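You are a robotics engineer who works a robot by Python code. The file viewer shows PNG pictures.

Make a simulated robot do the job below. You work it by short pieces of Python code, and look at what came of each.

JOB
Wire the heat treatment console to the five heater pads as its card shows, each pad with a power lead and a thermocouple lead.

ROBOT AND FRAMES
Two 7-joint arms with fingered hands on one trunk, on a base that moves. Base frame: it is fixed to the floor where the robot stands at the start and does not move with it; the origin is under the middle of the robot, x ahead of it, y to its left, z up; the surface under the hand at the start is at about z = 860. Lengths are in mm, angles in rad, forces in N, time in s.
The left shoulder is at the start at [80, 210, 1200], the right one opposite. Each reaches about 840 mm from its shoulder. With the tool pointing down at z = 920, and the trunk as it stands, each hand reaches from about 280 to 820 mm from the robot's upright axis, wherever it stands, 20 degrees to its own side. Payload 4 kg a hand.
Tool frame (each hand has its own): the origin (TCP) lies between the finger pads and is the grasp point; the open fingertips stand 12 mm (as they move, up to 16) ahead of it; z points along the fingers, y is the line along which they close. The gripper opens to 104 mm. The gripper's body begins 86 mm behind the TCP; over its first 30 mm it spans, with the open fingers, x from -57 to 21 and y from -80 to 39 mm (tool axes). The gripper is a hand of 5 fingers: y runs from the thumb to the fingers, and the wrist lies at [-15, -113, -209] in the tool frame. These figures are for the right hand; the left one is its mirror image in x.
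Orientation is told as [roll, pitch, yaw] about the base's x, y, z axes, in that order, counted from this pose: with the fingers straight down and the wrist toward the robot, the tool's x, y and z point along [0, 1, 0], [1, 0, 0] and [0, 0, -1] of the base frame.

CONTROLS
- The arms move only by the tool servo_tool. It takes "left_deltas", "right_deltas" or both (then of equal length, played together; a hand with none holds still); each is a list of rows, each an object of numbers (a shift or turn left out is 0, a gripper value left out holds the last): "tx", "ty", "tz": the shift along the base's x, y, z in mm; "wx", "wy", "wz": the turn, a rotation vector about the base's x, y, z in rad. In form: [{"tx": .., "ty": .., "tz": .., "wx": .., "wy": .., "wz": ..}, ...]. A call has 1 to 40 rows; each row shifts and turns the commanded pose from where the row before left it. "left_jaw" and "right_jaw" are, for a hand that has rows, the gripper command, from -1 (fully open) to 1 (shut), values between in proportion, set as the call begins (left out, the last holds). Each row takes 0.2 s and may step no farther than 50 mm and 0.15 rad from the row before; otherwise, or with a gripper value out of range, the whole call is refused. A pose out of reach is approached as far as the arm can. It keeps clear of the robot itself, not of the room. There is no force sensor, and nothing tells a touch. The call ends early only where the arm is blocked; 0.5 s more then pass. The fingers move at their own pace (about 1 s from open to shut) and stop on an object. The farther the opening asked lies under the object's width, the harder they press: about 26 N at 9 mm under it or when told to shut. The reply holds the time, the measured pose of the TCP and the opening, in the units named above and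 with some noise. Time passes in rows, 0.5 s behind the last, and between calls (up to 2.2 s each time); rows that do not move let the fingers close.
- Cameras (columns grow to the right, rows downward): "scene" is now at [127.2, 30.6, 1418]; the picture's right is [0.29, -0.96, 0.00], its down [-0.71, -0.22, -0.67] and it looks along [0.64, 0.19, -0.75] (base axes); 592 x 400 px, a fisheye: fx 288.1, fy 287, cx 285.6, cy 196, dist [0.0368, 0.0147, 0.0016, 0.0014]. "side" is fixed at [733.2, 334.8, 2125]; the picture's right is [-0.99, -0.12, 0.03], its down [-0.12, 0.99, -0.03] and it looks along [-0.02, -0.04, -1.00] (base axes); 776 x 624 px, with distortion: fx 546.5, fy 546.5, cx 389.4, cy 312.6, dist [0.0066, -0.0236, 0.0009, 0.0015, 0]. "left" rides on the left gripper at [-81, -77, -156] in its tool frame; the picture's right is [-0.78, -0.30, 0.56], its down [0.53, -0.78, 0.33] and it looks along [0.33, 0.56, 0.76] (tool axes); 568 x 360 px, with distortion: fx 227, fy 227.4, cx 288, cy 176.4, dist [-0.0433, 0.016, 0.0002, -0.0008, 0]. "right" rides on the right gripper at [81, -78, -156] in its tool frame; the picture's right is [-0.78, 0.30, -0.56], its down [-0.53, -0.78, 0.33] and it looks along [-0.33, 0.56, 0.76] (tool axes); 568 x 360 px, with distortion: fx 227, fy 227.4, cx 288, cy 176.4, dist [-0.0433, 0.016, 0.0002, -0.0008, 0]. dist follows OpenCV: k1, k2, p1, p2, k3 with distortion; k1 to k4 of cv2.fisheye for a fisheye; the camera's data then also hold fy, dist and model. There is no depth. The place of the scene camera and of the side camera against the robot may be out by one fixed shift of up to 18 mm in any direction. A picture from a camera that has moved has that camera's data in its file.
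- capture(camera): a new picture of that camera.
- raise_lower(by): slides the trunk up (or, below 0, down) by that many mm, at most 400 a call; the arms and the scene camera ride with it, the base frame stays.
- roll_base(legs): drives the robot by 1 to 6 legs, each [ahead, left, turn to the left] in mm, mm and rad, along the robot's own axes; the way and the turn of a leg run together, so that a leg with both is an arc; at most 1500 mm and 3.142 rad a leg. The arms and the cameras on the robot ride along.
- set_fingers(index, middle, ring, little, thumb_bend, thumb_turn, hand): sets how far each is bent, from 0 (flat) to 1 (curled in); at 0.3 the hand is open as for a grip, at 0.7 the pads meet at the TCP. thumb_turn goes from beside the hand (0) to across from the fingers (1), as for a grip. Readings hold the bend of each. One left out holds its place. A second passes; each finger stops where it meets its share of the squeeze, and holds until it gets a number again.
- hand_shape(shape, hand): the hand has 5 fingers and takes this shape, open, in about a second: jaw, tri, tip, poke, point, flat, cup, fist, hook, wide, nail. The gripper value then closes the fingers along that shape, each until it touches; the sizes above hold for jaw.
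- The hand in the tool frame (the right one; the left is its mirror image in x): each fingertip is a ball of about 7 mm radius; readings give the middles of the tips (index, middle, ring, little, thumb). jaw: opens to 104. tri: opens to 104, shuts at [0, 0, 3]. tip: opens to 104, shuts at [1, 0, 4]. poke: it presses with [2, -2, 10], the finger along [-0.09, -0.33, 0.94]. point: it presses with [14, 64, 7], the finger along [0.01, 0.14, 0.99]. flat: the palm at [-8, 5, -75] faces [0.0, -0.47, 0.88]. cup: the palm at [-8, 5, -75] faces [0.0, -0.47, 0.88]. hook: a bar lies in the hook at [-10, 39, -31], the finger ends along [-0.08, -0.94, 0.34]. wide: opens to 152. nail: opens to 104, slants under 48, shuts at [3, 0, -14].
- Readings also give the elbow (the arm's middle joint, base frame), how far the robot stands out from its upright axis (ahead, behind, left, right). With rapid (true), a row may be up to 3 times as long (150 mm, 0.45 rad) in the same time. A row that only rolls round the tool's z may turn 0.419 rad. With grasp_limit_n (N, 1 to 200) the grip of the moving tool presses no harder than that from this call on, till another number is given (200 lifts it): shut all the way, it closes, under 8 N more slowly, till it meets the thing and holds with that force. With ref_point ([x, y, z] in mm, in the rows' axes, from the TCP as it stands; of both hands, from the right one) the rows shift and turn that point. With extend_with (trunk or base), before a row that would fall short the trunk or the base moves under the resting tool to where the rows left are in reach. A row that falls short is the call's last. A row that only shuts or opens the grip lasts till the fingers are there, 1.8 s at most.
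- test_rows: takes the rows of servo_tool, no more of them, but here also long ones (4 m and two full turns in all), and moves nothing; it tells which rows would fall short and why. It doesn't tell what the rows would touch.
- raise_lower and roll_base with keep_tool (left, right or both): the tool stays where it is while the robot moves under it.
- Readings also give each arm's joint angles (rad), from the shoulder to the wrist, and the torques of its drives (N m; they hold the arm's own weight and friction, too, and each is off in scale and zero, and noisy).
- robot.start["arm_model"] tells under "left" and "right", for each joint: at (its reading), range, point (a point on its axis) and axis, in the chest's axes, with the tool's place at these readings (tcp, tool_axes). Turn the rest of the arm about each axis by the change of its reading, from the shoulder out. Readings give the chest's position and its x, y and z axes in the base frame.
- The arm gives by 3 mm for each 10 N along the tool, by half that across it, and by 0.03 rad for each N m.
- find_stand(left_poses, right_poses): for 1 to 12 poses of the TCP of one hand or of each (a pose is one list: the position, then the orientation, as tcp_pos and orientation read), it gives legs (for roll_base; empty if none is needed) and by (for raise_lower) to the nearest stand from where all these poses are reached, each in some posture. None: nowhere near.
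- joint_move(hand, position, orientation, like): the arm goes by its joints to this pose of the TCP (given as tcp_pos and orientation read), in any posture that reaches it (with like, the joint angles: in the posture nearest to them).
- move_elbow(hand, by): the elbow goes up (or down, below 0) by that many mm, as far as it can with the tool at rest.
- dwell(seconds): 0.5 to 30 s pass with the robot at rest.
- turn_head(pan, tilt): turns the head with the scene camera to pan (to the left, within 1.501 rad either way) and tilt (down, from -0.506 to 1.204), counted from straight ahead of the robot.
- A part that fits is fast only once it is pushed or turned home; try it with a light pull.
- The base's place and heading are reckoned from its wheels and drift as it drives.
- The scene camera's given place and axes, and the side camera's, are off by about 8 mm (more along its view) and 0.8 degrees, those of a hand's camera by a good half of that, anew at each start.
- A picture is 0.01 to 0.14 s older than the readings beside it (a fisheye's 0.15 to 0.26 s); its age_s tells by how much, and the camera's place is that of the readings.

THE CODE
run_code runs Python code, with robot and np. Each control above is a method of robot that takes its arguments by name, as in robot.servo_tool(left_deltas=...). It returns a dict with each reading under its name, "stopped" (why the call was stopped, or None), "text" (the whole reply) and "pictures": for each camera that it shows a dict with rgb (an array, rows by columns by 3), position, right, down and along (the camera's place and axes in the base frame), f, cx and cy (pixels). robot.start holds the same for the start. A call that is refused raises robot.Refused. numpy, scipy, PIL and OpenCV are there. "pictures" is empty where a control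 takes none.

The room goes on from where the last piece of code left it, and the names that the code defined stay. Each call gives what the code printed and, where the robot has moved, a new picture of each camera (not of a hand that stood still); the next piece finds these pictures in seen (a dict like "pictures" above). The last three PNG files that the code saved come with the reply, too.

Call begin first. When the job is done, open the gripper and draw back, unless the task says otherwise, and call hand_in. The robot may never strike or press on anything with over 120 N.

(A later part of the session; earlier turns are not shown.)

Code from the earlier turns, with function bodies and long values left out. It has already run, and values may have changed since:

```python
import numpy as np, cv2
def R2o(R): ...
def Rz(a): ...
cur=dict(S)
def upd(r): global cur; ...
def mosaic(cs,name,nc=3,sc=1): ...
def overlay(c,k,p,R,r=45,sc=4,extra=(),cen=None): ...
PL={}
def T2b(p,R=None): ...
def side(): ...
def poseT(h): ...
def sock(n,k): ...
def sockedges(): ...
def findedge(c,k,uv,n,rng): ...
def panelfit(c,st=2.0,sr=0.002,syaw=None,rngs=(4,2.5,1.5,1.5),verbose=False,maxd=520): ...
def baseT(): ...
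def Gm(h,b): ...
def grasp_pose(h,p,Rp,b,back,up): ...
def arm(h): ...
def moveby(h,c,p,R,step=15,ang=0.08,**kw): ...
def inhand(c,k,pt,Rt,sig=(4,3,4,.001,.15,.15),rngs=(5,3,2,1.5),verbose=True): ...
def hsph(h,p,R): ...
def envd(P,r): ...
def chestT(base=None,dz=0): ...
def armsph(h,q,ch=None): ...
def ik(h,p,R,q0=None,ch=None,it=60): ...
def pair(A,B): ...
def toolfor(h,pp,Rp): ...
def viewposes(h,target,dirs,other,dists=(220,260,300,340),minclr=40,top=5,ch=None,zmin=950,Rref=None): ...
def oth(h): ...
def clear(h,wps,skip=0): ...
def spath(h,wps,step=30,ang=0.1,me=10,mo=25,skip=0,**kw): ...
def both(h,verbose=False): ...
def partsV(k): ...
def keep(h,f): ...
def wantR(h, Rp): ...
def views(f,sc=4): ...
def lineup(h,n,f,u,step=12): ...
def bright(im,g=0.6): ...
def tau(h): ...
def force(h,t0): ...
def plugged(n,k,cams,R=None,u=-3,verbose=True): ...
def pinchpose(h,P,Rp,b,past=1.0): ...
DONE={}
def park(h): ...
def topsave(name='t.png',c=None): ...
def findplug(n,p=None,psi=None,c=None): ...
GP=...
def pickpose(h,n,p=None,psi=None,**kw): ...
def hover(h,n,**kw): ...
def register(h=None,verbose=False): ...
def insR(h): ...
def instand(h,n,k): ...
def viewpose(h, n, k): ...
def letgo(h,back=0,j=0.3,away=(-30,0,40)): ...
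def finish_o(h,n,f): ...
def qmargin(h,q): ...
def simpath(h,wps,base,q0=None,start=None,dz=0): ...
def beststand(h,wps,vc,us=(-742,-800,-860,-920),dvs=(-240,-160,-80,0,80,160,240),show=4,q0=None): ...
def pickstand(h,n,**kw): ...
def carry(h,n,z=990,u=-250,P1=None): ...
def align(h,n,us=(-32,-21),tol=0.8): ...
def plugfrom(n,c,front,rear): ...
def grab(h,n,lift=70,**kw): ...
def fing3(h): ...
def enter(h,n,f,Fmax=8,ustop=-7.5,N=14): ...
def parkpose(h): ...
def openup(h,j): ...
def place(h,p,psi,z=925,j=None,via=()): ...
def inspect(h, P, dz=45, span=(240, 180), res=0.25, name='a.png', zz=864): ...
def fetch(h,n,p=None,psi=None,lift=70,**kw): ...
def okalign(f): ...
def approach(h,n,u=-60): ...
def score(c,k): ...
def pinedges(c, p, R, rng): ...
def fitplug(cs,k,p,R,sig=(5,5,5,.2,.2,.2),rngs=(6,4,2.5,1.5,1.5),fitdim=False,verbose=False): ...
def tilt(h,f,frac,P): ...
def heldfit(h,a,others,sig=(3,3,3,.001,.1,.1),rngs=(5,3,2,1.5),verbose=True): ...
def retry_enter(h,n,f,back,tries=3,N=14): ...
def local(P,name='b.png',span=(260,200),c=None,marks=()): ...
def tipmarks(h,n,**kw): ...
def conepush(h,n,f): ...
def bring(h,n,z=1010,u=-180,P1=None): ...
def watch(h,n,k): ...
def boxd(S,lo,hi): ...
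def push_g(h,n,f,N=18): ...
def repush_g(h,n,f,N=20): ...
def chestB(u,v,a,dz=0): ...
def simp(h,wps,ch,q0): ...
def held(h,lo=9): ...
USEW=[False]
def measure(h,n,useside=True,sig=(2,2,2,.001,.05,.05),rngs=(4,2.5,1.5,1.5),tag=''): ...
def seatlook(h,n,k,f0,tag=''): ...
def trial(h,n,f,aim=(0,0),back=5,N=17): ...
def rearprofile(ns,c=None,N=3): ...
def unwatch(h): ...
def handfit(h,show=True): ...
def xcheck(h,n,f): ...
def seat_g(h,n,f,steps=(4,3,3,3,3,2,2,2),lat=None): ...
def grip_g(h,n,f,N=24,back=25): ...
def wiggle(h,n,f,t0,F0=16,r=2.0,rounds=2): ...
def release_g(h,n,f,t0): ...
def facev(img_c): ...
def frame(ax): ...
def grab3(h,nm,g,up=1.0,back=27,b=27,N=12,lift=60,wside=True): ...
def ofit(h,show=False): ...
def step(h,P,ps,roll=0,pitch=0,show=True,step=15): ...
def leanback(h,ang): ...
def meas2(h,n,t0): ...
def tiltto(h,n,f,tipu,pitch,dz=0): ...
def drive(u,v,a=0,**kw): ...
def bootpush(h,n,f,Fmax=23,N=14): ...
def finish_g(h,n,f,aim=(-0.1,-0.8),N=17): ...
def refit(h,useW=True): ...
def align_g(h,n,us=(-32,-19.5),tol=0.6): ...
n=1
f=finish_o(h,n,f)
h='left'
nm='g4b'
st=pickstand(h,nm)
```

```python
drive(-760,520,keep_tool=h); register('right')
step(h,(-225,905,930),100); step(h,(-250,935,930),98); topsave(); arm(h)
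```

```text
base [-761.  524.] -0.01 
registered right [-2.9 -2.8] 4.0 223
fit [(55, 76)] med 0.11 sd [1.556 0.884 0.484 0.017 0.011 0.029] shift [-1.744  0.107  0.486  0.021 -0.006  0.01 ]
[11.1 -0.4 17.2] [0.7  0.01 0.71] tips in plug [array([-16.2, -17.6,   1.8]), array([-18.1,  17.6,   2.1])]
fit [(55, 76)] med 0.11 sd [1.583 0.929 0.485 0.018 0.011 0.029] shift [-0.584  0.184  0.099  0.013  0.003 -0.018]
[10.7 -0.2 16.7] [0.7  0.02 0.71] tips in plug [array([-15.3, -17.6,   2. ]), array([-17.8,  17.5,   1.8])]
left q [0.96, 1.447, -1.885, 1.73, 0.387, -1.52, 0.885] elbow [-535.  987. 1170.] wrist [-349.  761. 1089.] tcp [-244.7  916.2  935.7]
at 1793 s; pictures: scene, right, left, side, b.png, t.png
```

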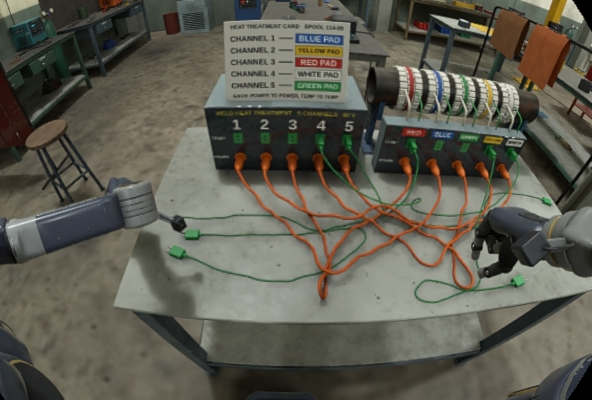

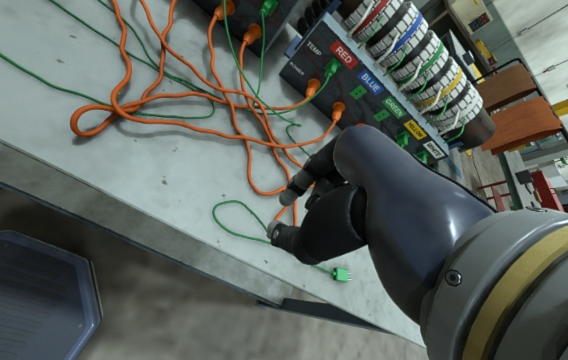

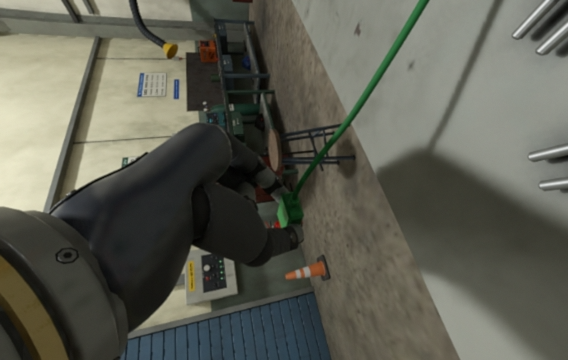

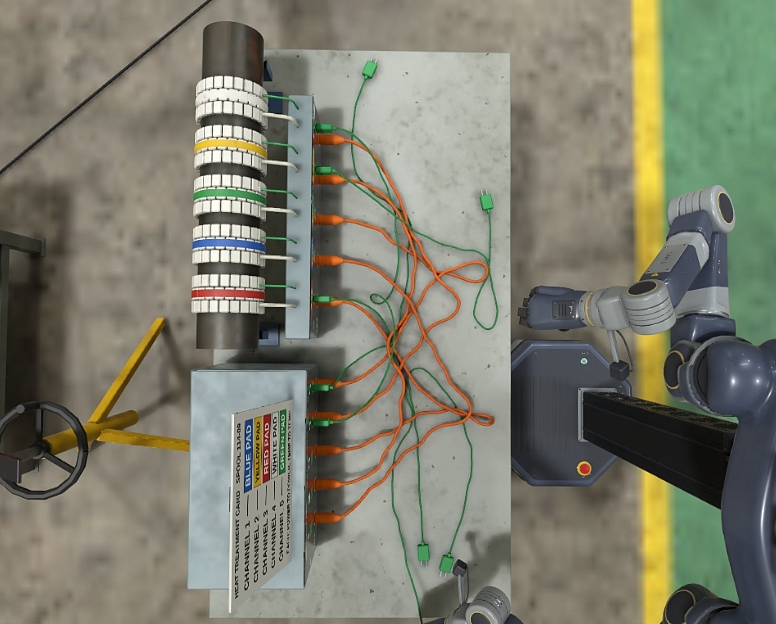

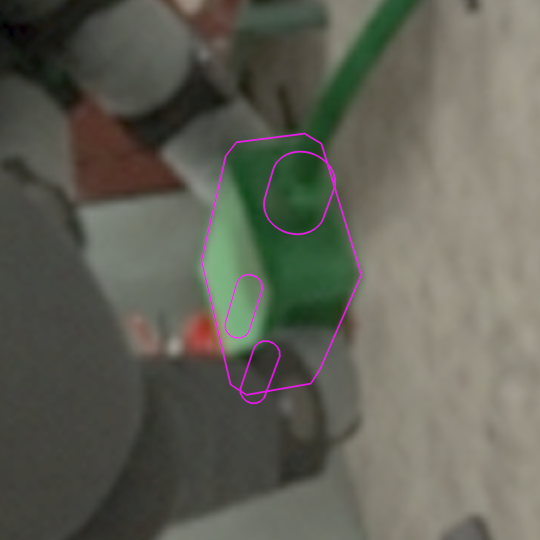

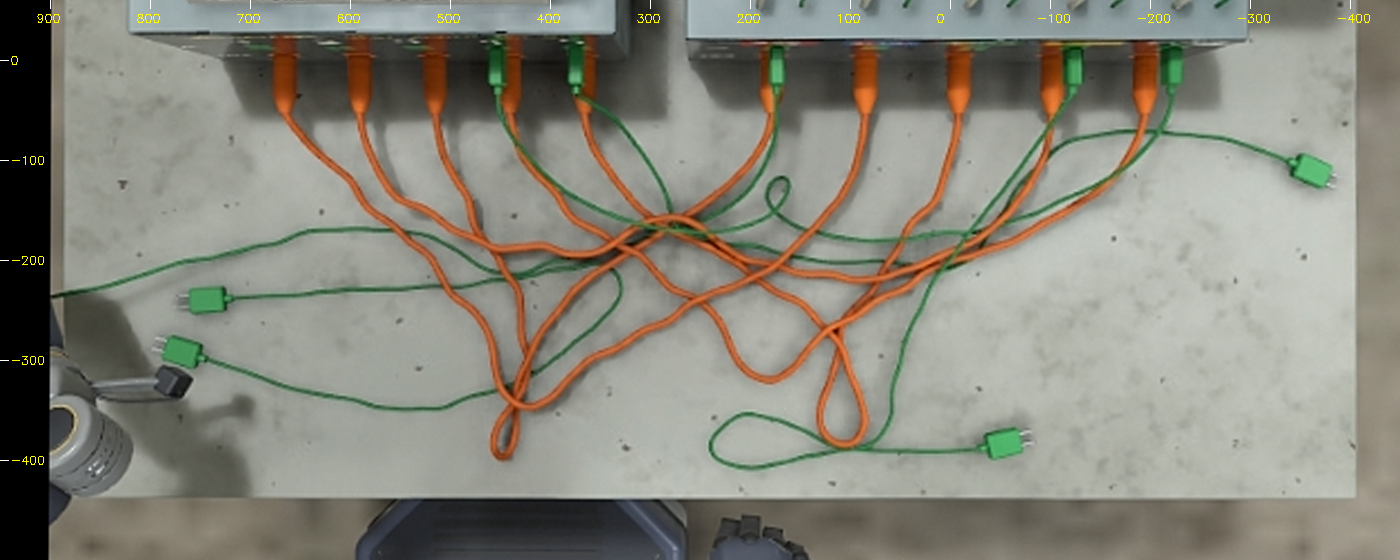

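```python
step(h,(-215,880,925),55)
c=place(h,(-180,835),20,z=905); mosaic([bright(overlay(c,'g',PL[nm]['T'][0],Rz(PL[nm]['T'][1]),80,4))],'a.png',1)
park(h); topsave()
```

```text
fit [(54, 76)] med 0.10 sd [1.6   0.93  0.465 0.016 0.01  0.031] shift [-0.004  0.739  0.203 -0.009  0.008  0.007]
[10.8 -0.8 16.7] [0.7  0.02 0.72] tips in plug [array([-15.5, -18.1,   1.6]), array([-17.7,  17. ,   1.7])]
g4b placed [-181.7  845.1  866.7] 35 [(76, 79)] 0.18
Traceback (most recent call last):
  File "code182", line 3, in <module>
    park(h); topsave()
    ~~~~^^^
  File "code35", line 11, in park
    spath(h,[(up,R),(P,RR)],40,0.13,me=5)
    ~~~~~^^^^^^^^^^^^^^^^^^^^^^^^^^^^^^^^
  File "code26", line 17, in spath
    if e<me or o<mo or not t.startswith('every'): raise RuntimeError('path %s: env %.0f other %.0f %s'%(h,e,o,t))
                                                  ^^^^^^^^^^^^^^^^^^^^^^^^^^^^^^^^^^^^^^^^^^^^^^^^^^^^^^^^^^^^^^^
RuntimeError: path left: env 78 other 389 left hand would fall short: row 11, 12, 13 (row 11: joint 6, 7 at its end (1 is at the shoulder); short by 12.0 mm and 0.087 rad; another posture of the arm reaches the last pose; with extend_with the robot looks for a place from which the rows are in reach)
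at 1803 s; pictures: scene, left, side, b.png, a.png
```

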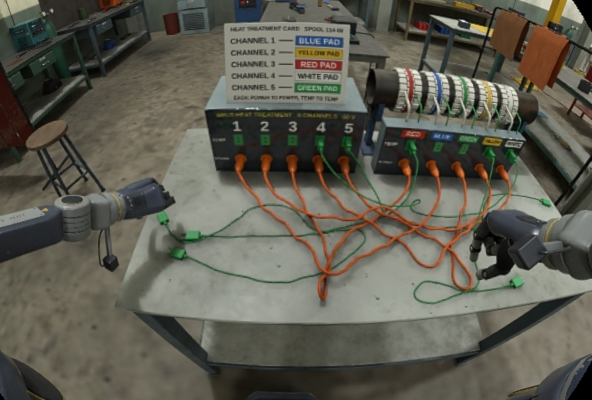

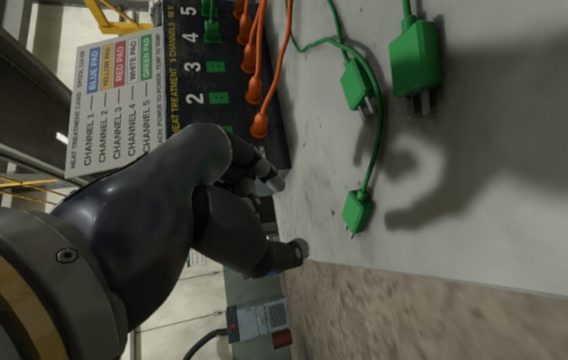

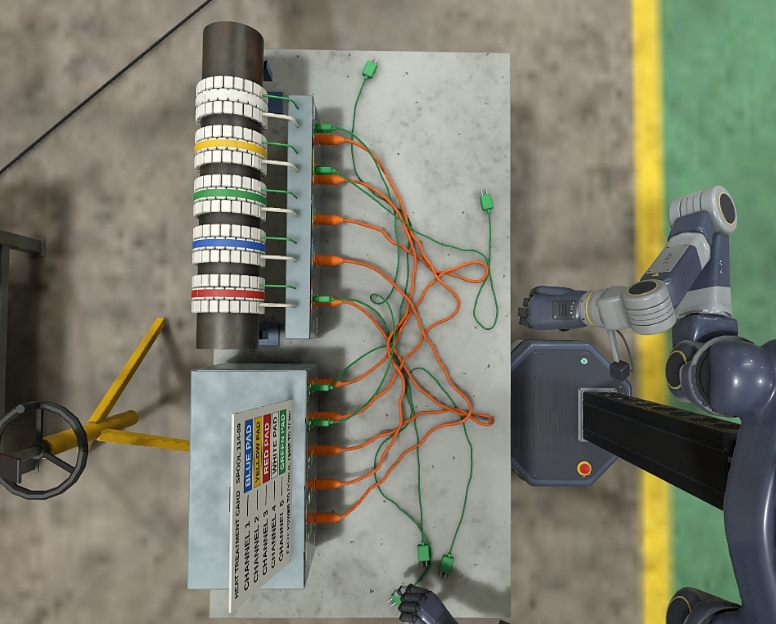

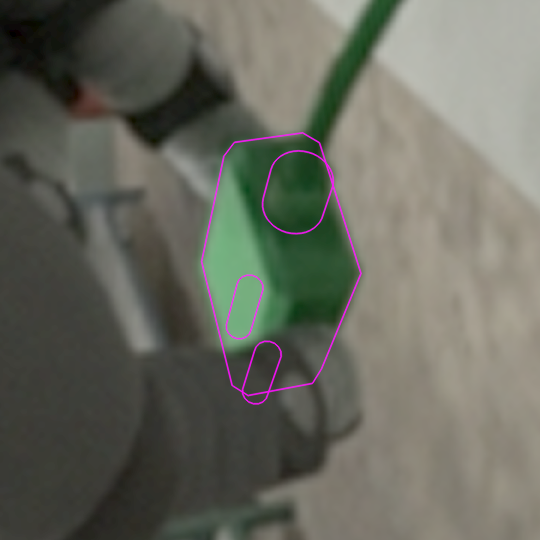

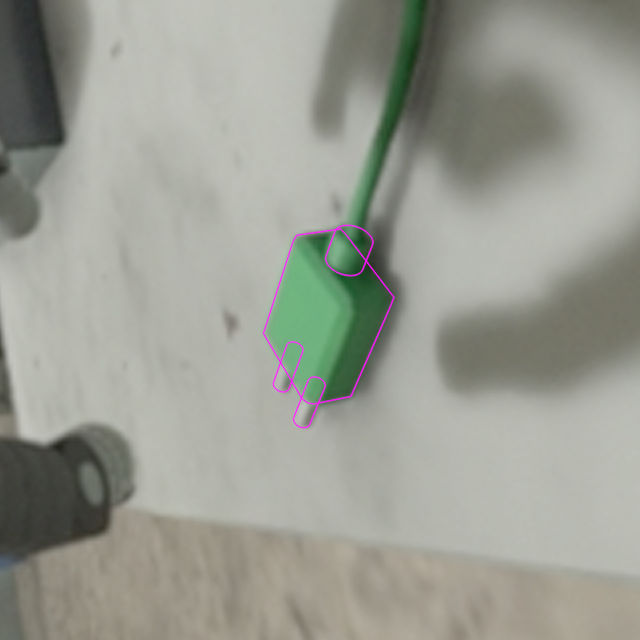

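```python
arm('left'); arm('right')
p,R=poseT('left'); spath('left',[(p+[-60,20,150],R)],30); arm('left')
def jmove(h,P,R,like):
    p,Rb=T2b(np.array(P,float),R); return upd(robot.joint_move(hand=h,position=[float(x) for x in p],orientation=[float(x) for x in R2o(Rb)],like=[float(x) for x in like]))
P,RR=parkpose('left'); qpark=list(cur['right_joint angles'])
r=jmove('left',P,RR,qpark); print(r['stopped']); arm('left'); topsave()
```

```text
left q [1.208, 1.653, -2.117, 1.663, 0.066, 0.042, 0.525] elbow [-598. 1016. 1244.] wrist [-373.  890. 1084.] tcp [-197.9  827.4  932.1]
right q [1.676, 1.319, -0.993, 2.377, 1.422, -1.616, 0.567] elbow [-735.   24. 1121.] wrist [-554.  202. 1279.] tcp [-435.9  220.2 1069.4]
left q [1.583, 1.805, -1.634, 1.911, -1.044, 0.44, 1.766] elbow [-712. 1023. 1275.] wrist [-435.  911. 1233.] tcp [-258.   848.7 1081.8]
None
left q [1.644, 1.29, -0.976, 2.37, 1.4, -1.658, 0.564] elbow [-726. 1015. 1109.] wrist [-551.  833. 1281.] tcp [-434.9  820.8 1070.9]
at 1810 s; pictures: scene, left, side, t.png
```

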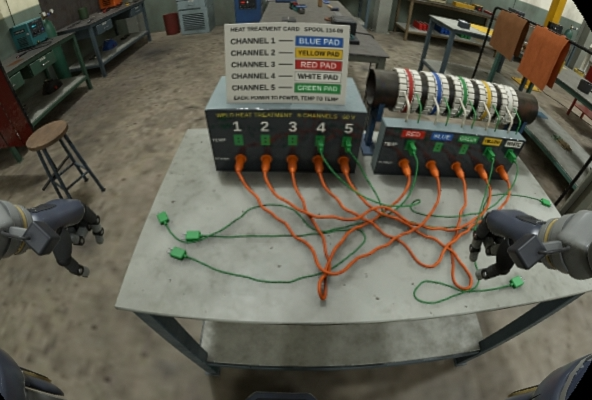

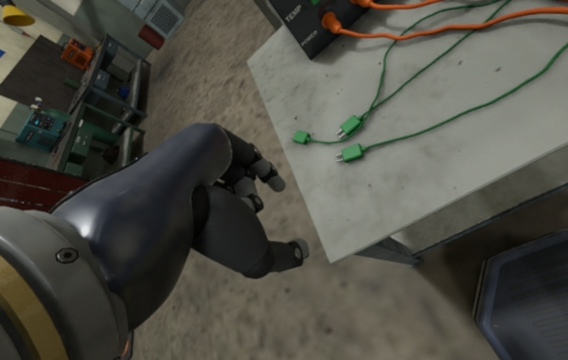

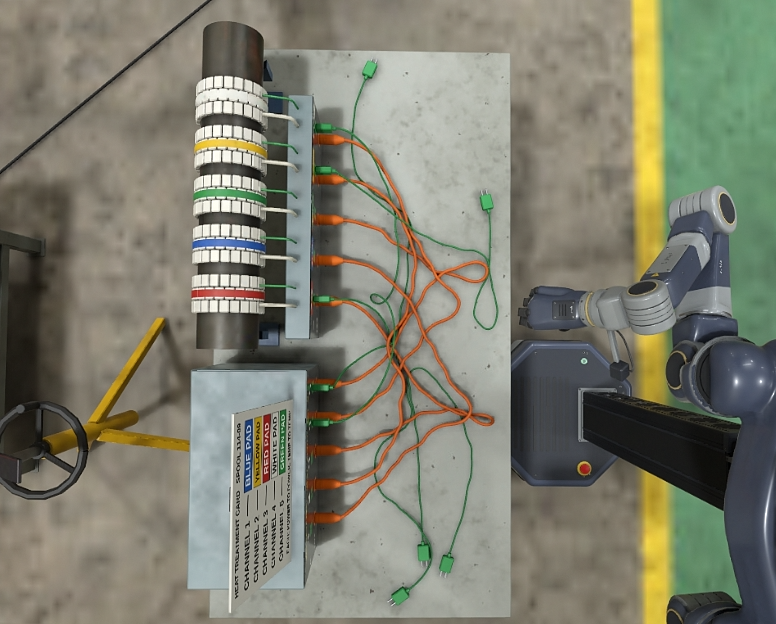

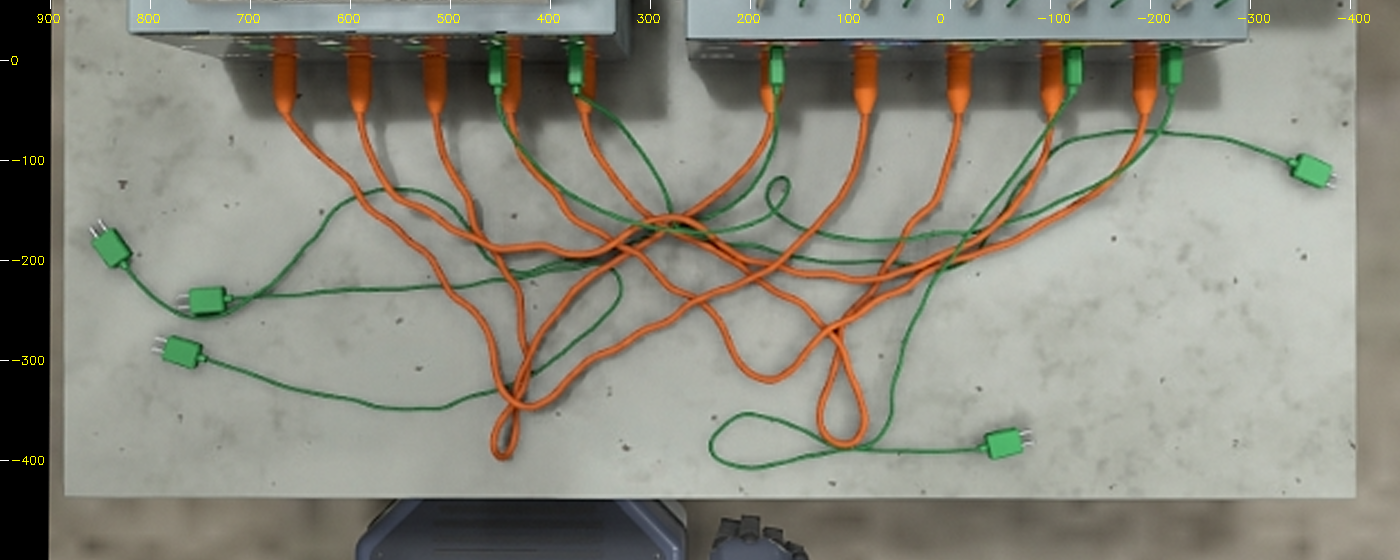

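```python
h='right'; n=3
fetch(h,nm,lift=80,N=16); handfit(h); arm(h); print(baseT())
```

```text
g4b at [-174.8  847.3  866.7] psi 35 [(33, 36)] 0.21
  stand -742 873 margin 0.79 [ 0.67  0.95 -1.38  1.25  1.79 -1.01 -2.21]
  stand -800 873 margin 0.56 [ 0.47  1.02 -1.26  0.94  1.89 -1.07 -2.35]
base [-747.  871.] -0.00 
registered right [4.3 0.7] -2.2 253
right q [0.677, 0.986, -1.312, 1.349, 1.749, -1.068, -2.08] elbow [-481.  492. 1036.] wrist [-238.  664. 1073.] tcp [-191.   836.8  915. ]
  own view [-174.4  849.9  866.7] 36.1 [(69, 74)] 0.15
  own view [-174.8  848.7  866.7] 35.9 [(71, 74)] 0.14
  tcp off [-0.2  0.1  1. ] in hand [-12.5  -0.6  18. ]
   tip 21.4 [-0.1, 19.6, 4.8]  [-1.6, -19.7, 2.3]
   tip 17.3 [-0.1, 16.2, 5.7]  [0.5, -19.2, 3.1]
fit [(54, 76)] med 0.07 sd [1.473 0.836 0.541 0.019 0.011 0.025] shift [-4.229 -0.085  0.619 -0.012  0.004  0.037]
[-9.9 -1.3 14.6] [-0.7   0.02  0.71] tips in plug [array([-13. ,  17.7,  -0.4]), array([-15.8, -17.7,   0.4])]
right q [0.682, 1.058, -1.3, 1.391, 1.787, -1.094, -2.023] elbow [-474.  482. 1054.] wrist [-239.  661. 1107.] tcp [-192.6  836.3  947.7]
(array([-742.011,  872.398]), np.float64(-0.0037301189276102843))
at 1825 s; pictures: scene, right, left, side, a.png, b.png
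```

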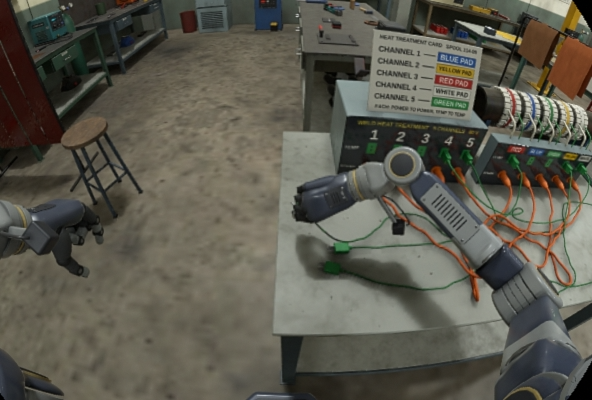

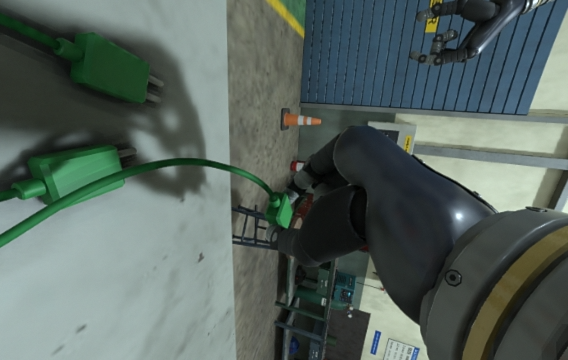

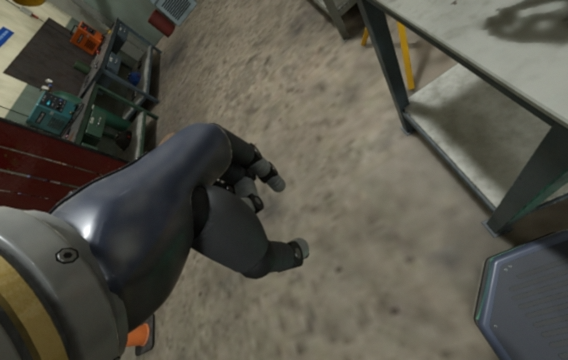

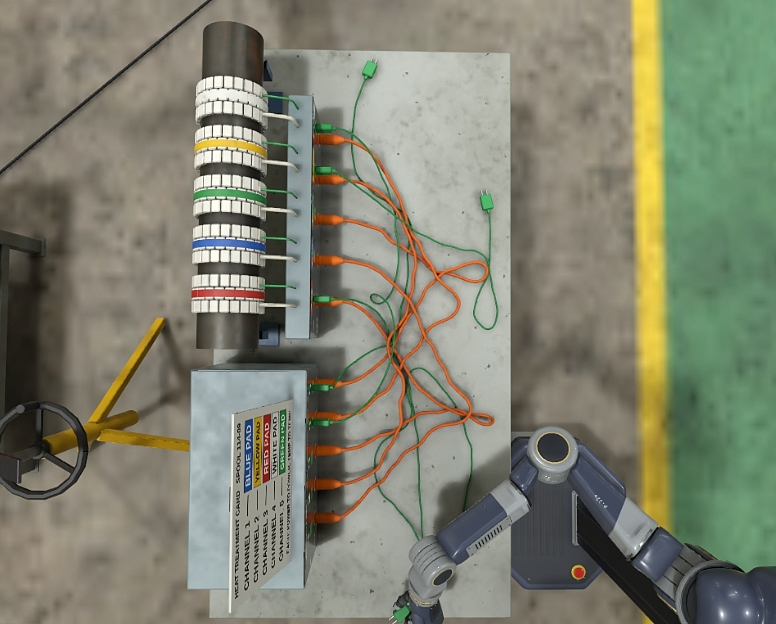

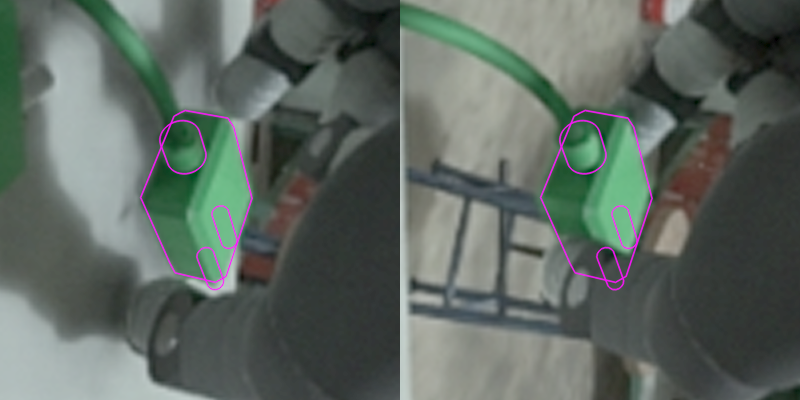

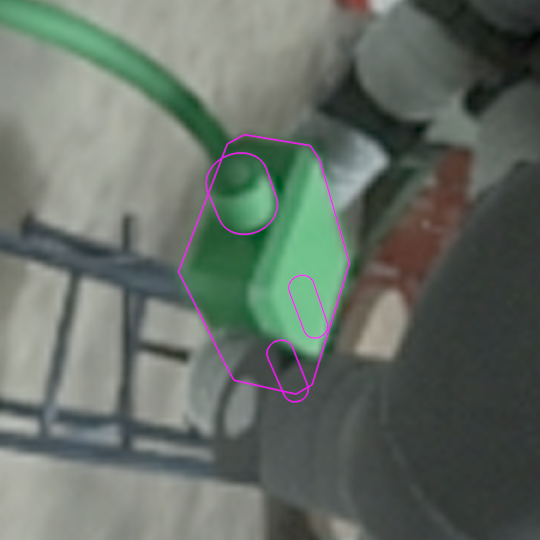

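```python
step(h,(-185,770,1025),15,roll=-15); step(h,(-175,630,1050),0,roll=-55)
drive(-742,806,keep_tool=h); register(h)
step(h,(-140,510,1010),0,roll=-90); topsave()
approach(h,n); watch('left',n,'g'); g=refit(h); USEW[0]=True; f=align_g(h,n)
```

```text
fit [(67, 70)] med 0.41 sd [1.791 0.86  0.628 0.021 0.014 0.016] shift [ 0.345  3.269 -0.558 -0.034  0.006  0.281]
[-9.   6.5 14.9] [-0.66  0.29  0.69] tips in plug [array([-9.4, 13. ,  0.6]), array([-22. , -20.2,   0.2])]
fit [(54, 76)] med 0.11 sd [1.36  0.702 0.494 0.019 0.012 0.024] shift [-1.773 -0.94   0.636 -0.04  -0.006  0.034]
[-9.2 -0.8 12.9] [-0.7   0.05  0.71] tips in plug [array([-10.7,  17.9,   0.1]), array([-15. , -16.4,  -0.5])]
base [-742.  804.] -0.00 
registered right [-0.  -0.4] 0.7 261
fit [(63, 70)] med 0.30 sd [2.004 0.932 0.666 0.02  0.014 0.018] shift [ 2.229  3.021 -0.862  0.022  0.014  0.24 ]
[-9.2  7.1 14.9] [-0.66  0.29  0.7 ] tips in plug [array([-9.8, 12.7,  0.7]), array([-22.1, -19.5,   0.7])]
panelfit: nothing
registered right [ 1.2 -0.9] 1.2 291
right q [0.456, 1.564, -1.957, 1.286, 0.709, -1.33, -1.192] elbow [-401.  443. 1200.] wrist [-222.  660. 1090.] tcp [-75.5 507.6 975.3]
347 55 19 [-10.7  -0.9  16.9] [-0.69  0.01  0.73] [ 1.   -0.03  0.04] [(56, 75), (26, 32), (45, 60)] 0.22
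344 45 12 [-10.9  -0.9  16.7] [-0.7  -0.    0.72] [ 1.   -0.02  0.05] [(56, 75), (26, 32), (44, 60)] 0.22
342 45 19 [-10.9  -0.9  16.8] [-0.7  -0.    0.72] [ 1.   -0.02  0.05] [(56, 75), (27, 32), (44, 60)] 0.22
337 25 12 [-11.6  -1.4  16.2] [-0.74 -0.05  0.67] [0.99 0.05 0.11] [(57, 77), (27, 32), (41, 60)] 0.22
tips in plug [array([-16.9,  17. ,   1.6]), array([-17.2, -18. ,   1.6])]
 face [-57.2  -3.    1. ] tip [-42.2  -3.2   1.8] ang [ 1.9 -3.3 -0.8] in hand [-11.   -1.   16.8] [-0.697 -0.007  0.717] tcp [-76.8 507.7 973.9] [(56, 75), (43, 60), (27, 32)] 0.23 w 17.7
 face [-30.9   0.1  -1. ] tip [-15.9  -0.   -1.4] ang [ 0.1  1.5 -0.3] in hand [-11.   -0.6  16.7] [-0.691  0.019  0.722] tcp [-50.6 510.4 973.4] [(50, 75), (36, 64), (27, 33)] 0.17 w 17.7
 face [-20.5   1.1   0.8] tip [-5.5  1.2  0.8] ang [-0.7 -0.1  0. ] in hand [-11.1  -0.8  16.5] [-0.696  0.016  0.718] tcp [-40.1 511.2 974.4] [(45, 75), (32, 66), (28, 33)] 0.20 w 17.7
{'shift': array([ 0.376,  1.226, -0.586,  0.001, -0.   , -0.002]), 'used': ['1g', '2g'], 'med': np.float64(0.10414098394417665), 'n': 61}
own+side [-21.1   1.    0.2] [-6.1  0.8 -0.2] [-0.7  1.5 -0.6] [(44, 74), (27, 33)] 0.18
own+watch [-20.4   0.9   0.7] [-5.4  0.9  0.8] [-0.7 -0.3 -0.3] [(45, 75), (31, 66)] 0.19
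watch+side [-20.5   1.2   0.7] [-5.5  1.3  0.8] [ 1.3 -0.2  0.1] [(32, 66), (28, 33)] 0.17
all [-20.5   1.1   0.8] [-5.5  1.1  0.8] [-0.6 -0.  -0. ] [(44, 75), (31, 66), (26, 33)] 0.18
at 1849 s; pictures: scene, right, left, side, b.png, t.png, a.png
```

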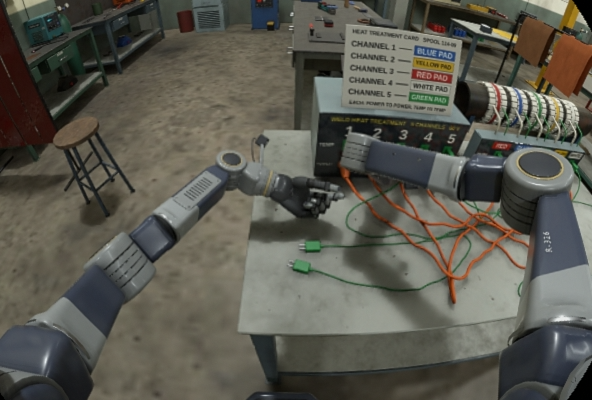

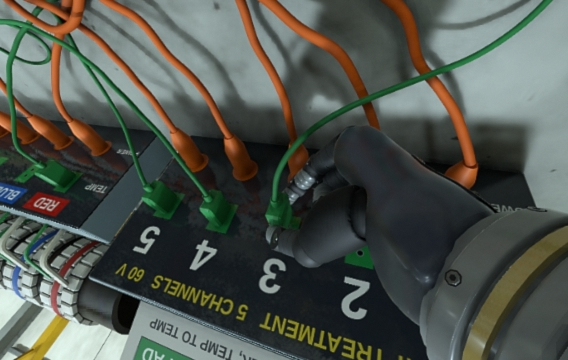

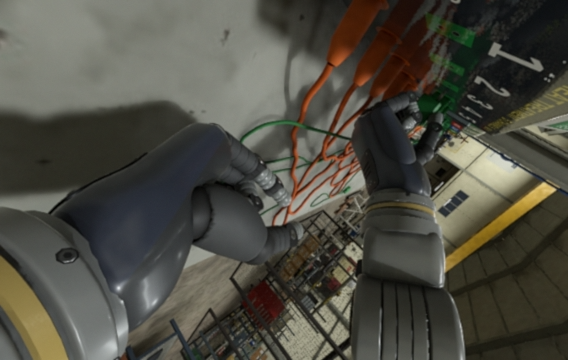

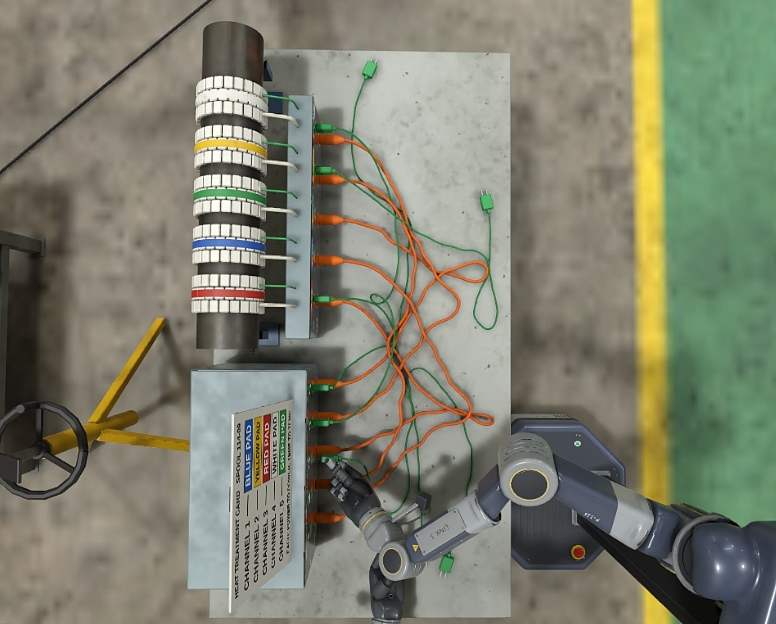

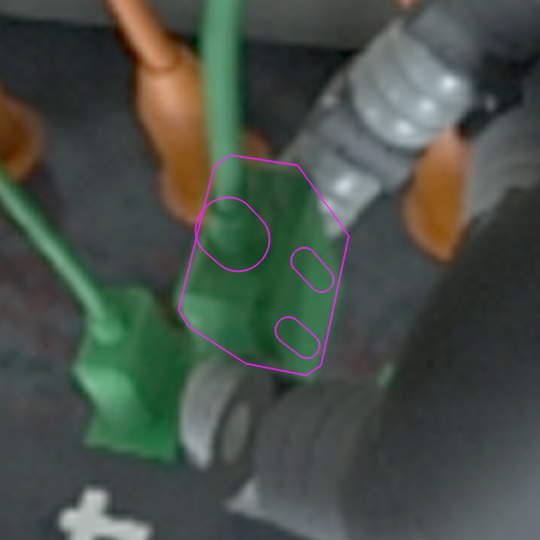

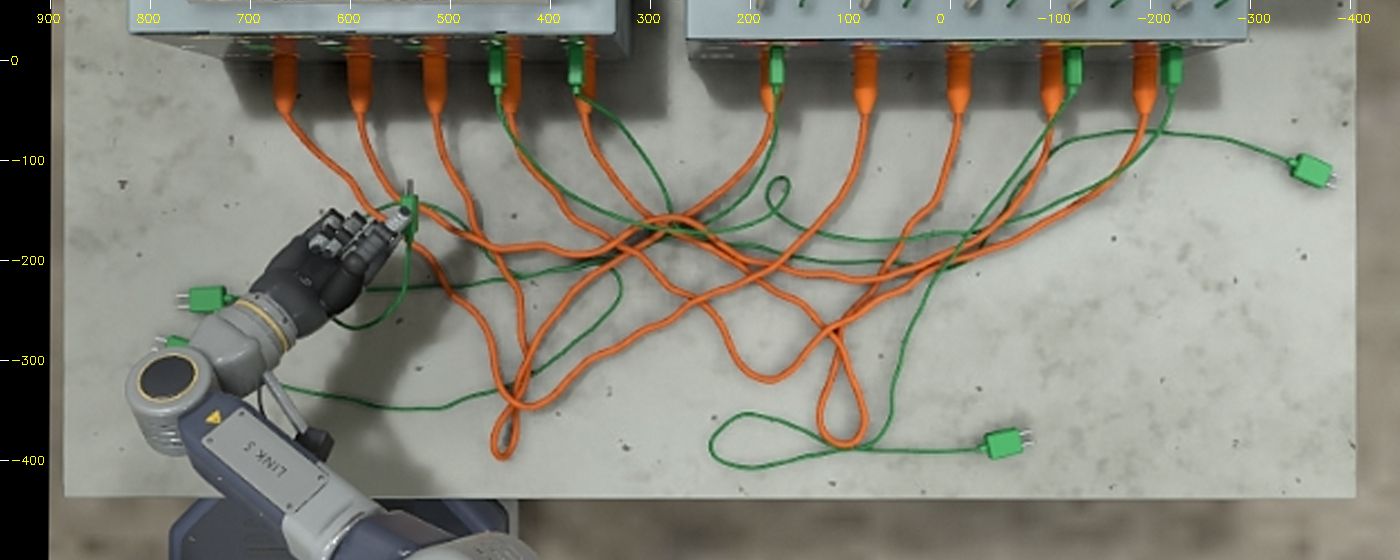

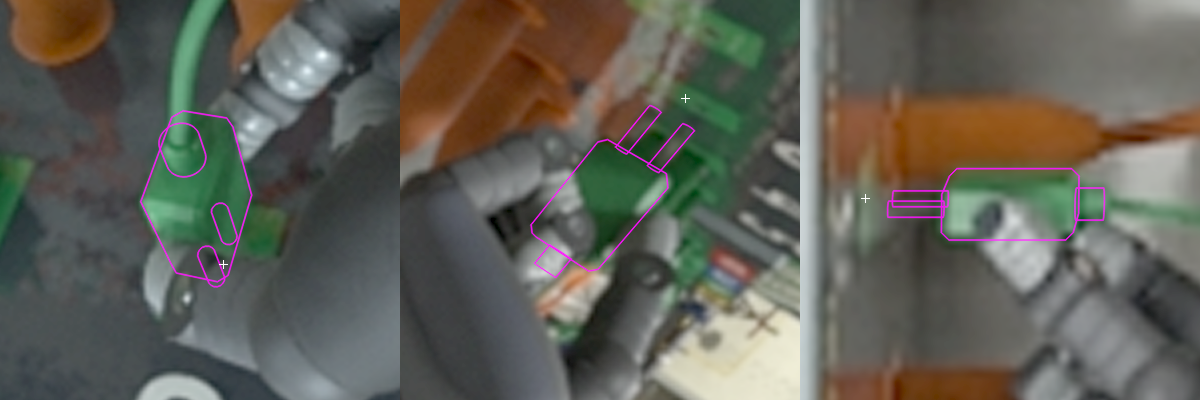

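```python
USEW[0]=False
f=finish_g(h,n,f)
print(DONE)
```

```text
face [-21.    0.9   0.3] tip [-6.   0.6  0. ] ang [-0.8  1.3 -0.9] in hand [-10.5  -0.3  16.3] [-0.684  0.039  0.729] tcp [-40.  511.2 974.4] [(45, 74), (45, 74), (28, 33)] 0.21 w 17.7
 face [-21.3   0.8   0.1] tip [-6.4  0.5 -0.5] ang [-0.7  2.2 -1.1] in hand [-10.2  -0.1  16. ] [-0.68   0.055  0.731] tcp [-39.9 511.1 974.4] [(45, 74), (45, 74), (28, 33)] 0.21 w 17.7
 face [-21.2  -1.4  -0.6] tip [-6.2 -1.8 -1.6] ang [ 0.4  3.6 -1.6] in hand [-9.6  0.6 15.9] [-0.673  0.08   0.735] tcp [-39.3 509.3 974.4] [(49, 73), (49, 73), (27, 33)] 0.19 w 17.7
 face [-21.7   0.   -0.4] tip [-6.7 -0.5 -1.5] ang [ 0.4  4.2 -1.8] in hand [-9.5  1.  16. ] [-0.669  0.092  0.737] tcp [-39.8 510.8 975.1] [(46, 72), (46, 72), (28, 33)] 0.21 w 17.7
 face [-21.9  -0.1  -1.5] tip [-7.  -0.7 -3.1] ang [ 0.3  6.3 -2.2] in hand [-9.2  1.9 15.9] [-0.66   0.127  0.74 ] tcp [-39.7 510.9 974.9] [(51, 71), (51, 71), (28, 33)] 0.20 w 17.7
 face [-13.1  -0.   -1.9] tip [ 1.8 -1.2 -3.7] ang [ 0.8  6.8 -4.6] in hand [-8.7  2.  16.3] [-0.629  0.133  0.766] tcp [-30.9 511.5 974.6] [(47, 70), (47, 70), (28, 33)] 0.19 w 17.3
  F [2.2 0.5 1. ]
 face [-11.3  -0.7  -2. ] tip [ 3.6 -1.5 -3.5] ang [ 0.5  5.8 -3.4] in hand [-8.4  1.9 15.4] [-0.649  0.116  0.752] tcp [-28.3 510.5 974.5] [(44, 72), (44, 72), (24, 33)] 0.19 w 17.4
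  F [ 6.4 -0.6 -0. ]
 face [-8.5 -0.5 -2. ] tip [ 6.4 -1.3 -3.4] ang [ 0.5  5.2 -3.2] in hand [-8.3  2.  15.7] [-0.652  0.107  0.75 ] tcp [-25.5 510.9 974.5] [(46, 72), (46, 72), (23, 33)] 0.18 w 16.9
  F [5.3 0.1 0.4]
 face [-7.5  0.1 -1.6] axis [-1.5 -4.1] tcp [-23.5 510.8 974.1] [(53, 74), (20, 33)] 0.21 w 17.3
  F [ 7.8 -0.   0.5]
 face [-6.   0.1 -1.7] axis [-1.  -3.1] tcp [-21.9 511.1 973.8] [(54, 75), (21, 33)] 0.22 w 17.4
  F [13.2 -0.1  0.4]
free face [-6.2 -0.  -0.9] axis [-1.7 -1.7] tcp [-60.3 535.3 979.7] [(45, 62), (25, 68), (27, 33)] 0.24 w 38.3
   tip 3.3 [1.1, 7.1, 2.7]  [0.4, -11.3, 3.2]
  F [10.8  2.1 -2. ] tips [[-48.6, -1.6, -1.6], [-45.6, 0.0, 9.8]]
  F [15.   2.4 -1.2] tips [[-47.9, -3.2, -1.2], [-43.6, -0.5, 10.0]]
  F [24.   1.8 -2.5] tips [[-47.5, -3.1, -1.3], [-43.2, -0.4, 9.9]]
  F [32.2  1.1 -1.5] tips [[-46.9, -1.8, -1.8], [-43.0, -0.6, 9.5]]
  pull -3.8
free face [-0.8  0.3 -0.2] axis [-0.6 -0.8] tcp [-75.6 535.  983.8] [(32, 58), (25, 69), (26, 32)] 0.19 w 38.0
{(3, 'o'): 'o4', ('red', 'o'): 'o4b', (4, 'o'): 'o2b', ('white', 'o'): 'o2a', (5, 'o'): 'o3a', ('green', 'o'): 'o3b', (5, 'g'): 'g1a', ('red', 'g'): 'g4a', (4, 'g'): 'g2a', ('white', 'g'): 'g2b', ('yellow', 'o'): 'o1a', (2, 'o'): 'o1b', ('blue', 'o'): 'o5b', ('yellow', 'g'): 'g3b', (1, 'o'): 'o5a'}
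at 1873 s; pictures: scene, right, side, a.png, b.png
```

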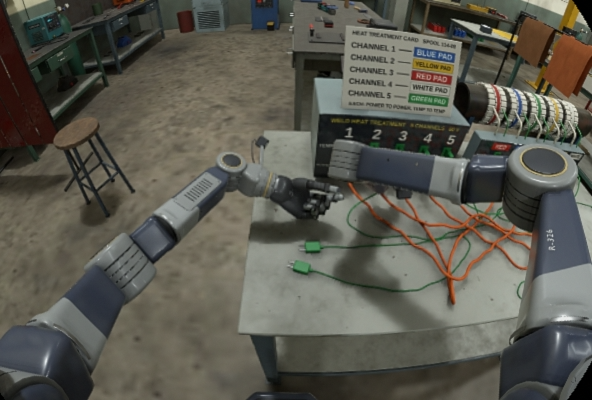

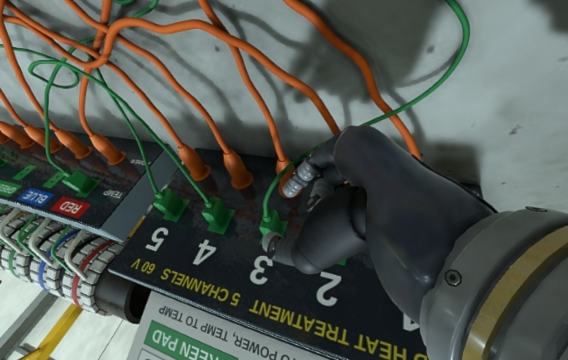

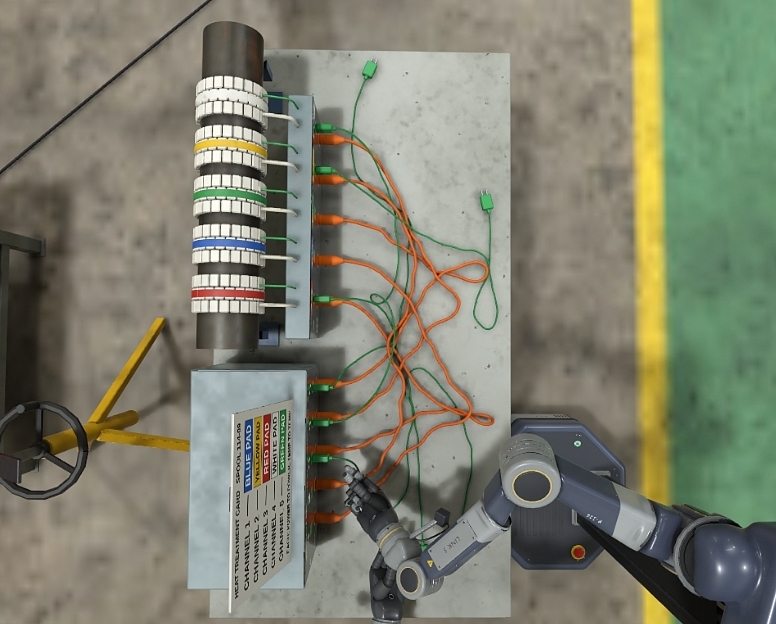

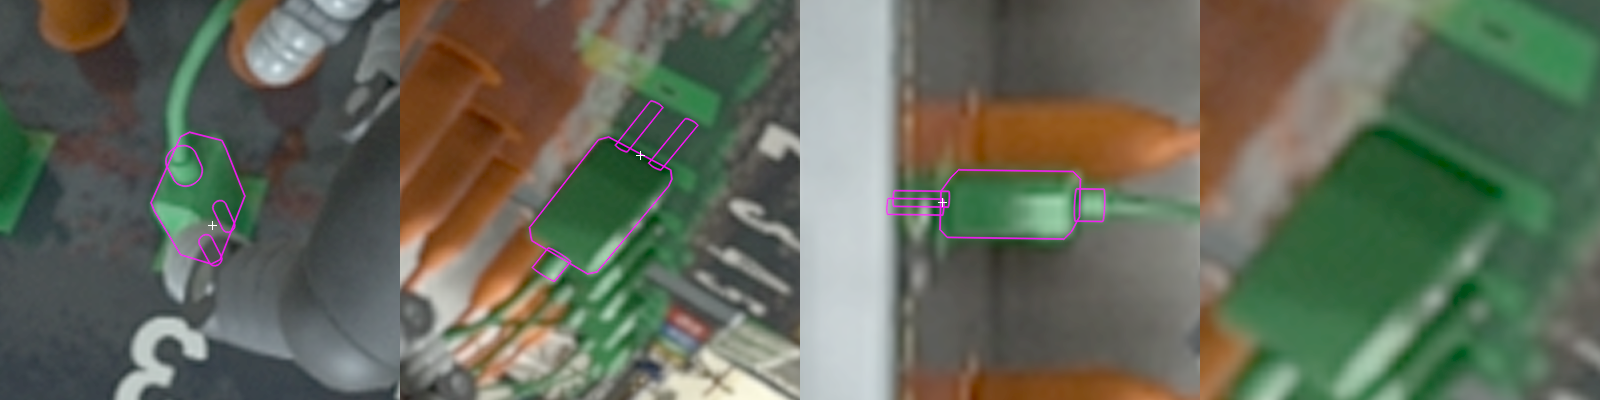

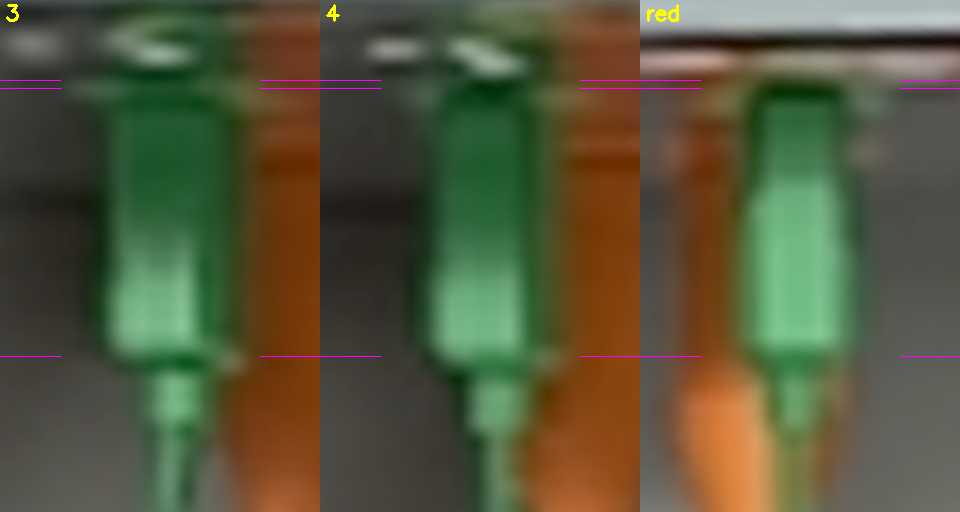

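```python
DONE[(3,'g')]='g4b'
unwatch('left'); park('right')
topsave()
```

```text
unwatch (np.float64(39.74272138837546), np.float64(45.20514367569267))
at 1885 s; pictures: scene, right, left, side, t.png
```

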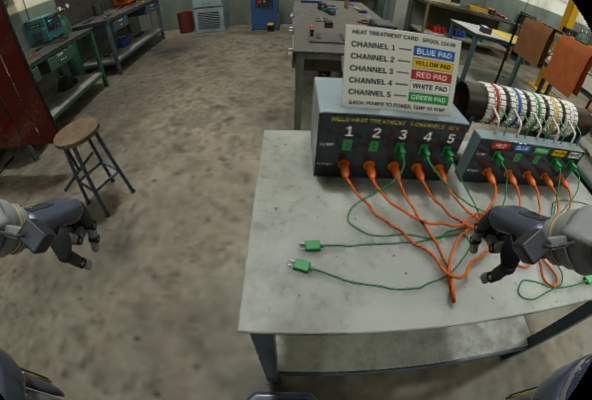

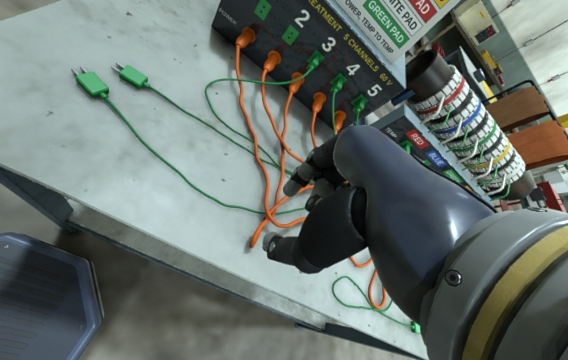

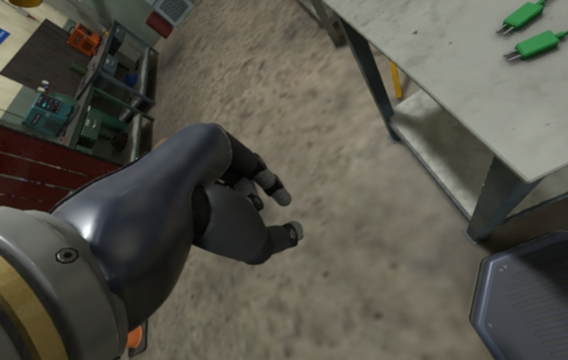

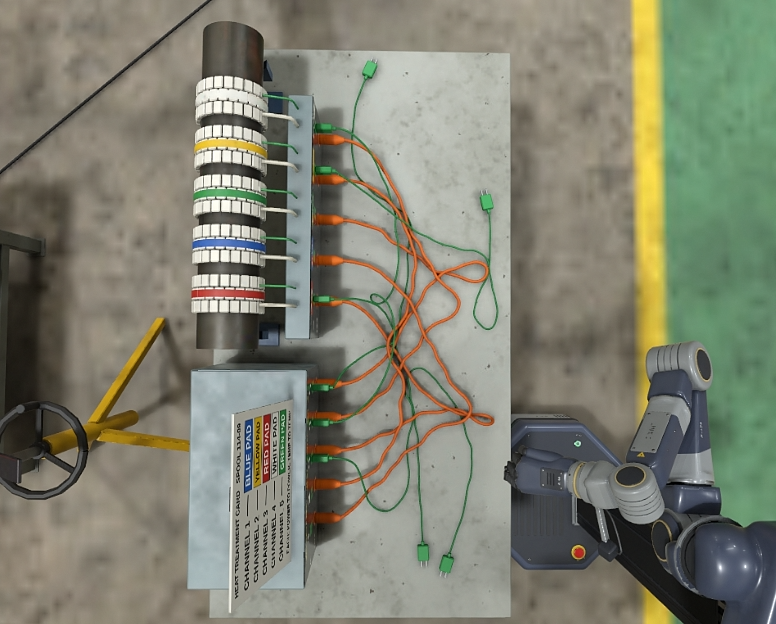

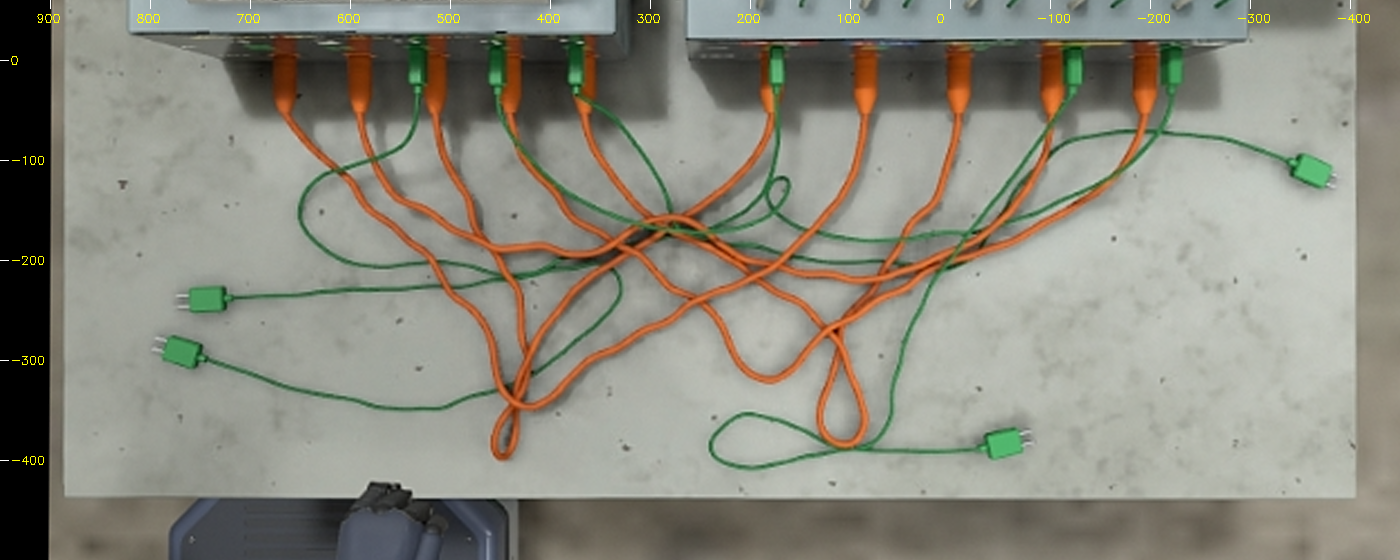

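```python
print(GP)
c=side()
rgb=c['rgb']
import cv2
from PIL import Image
Image.fromarray(cv2.resize(rgb[170:350,420:520],None,fx=6,fy=6,interpolation=cv2.INTER_CUBIC)).save('a.png')
Image.fromarray(cv2.resize(rgb[330:590,340:510],None,fx=4,fy=4,interpolation=cv2.INTER_CUBIC)).save('b.png')
```

```text
{'o': {'shape': 'tri', 'b': np.float64(0.47123889803846897), 'back': 29, 'up': 3.4, 'jaw': 0.28, 'N': 9}, 'g': {'shape': 'tip', 'b': np.float64(0.7853981633974483), 'back': 21.5, 'up': 2.8, 'jaw': 0.22, 'N': 12}}
at 1885 s; pictures: a.png, b.png
```

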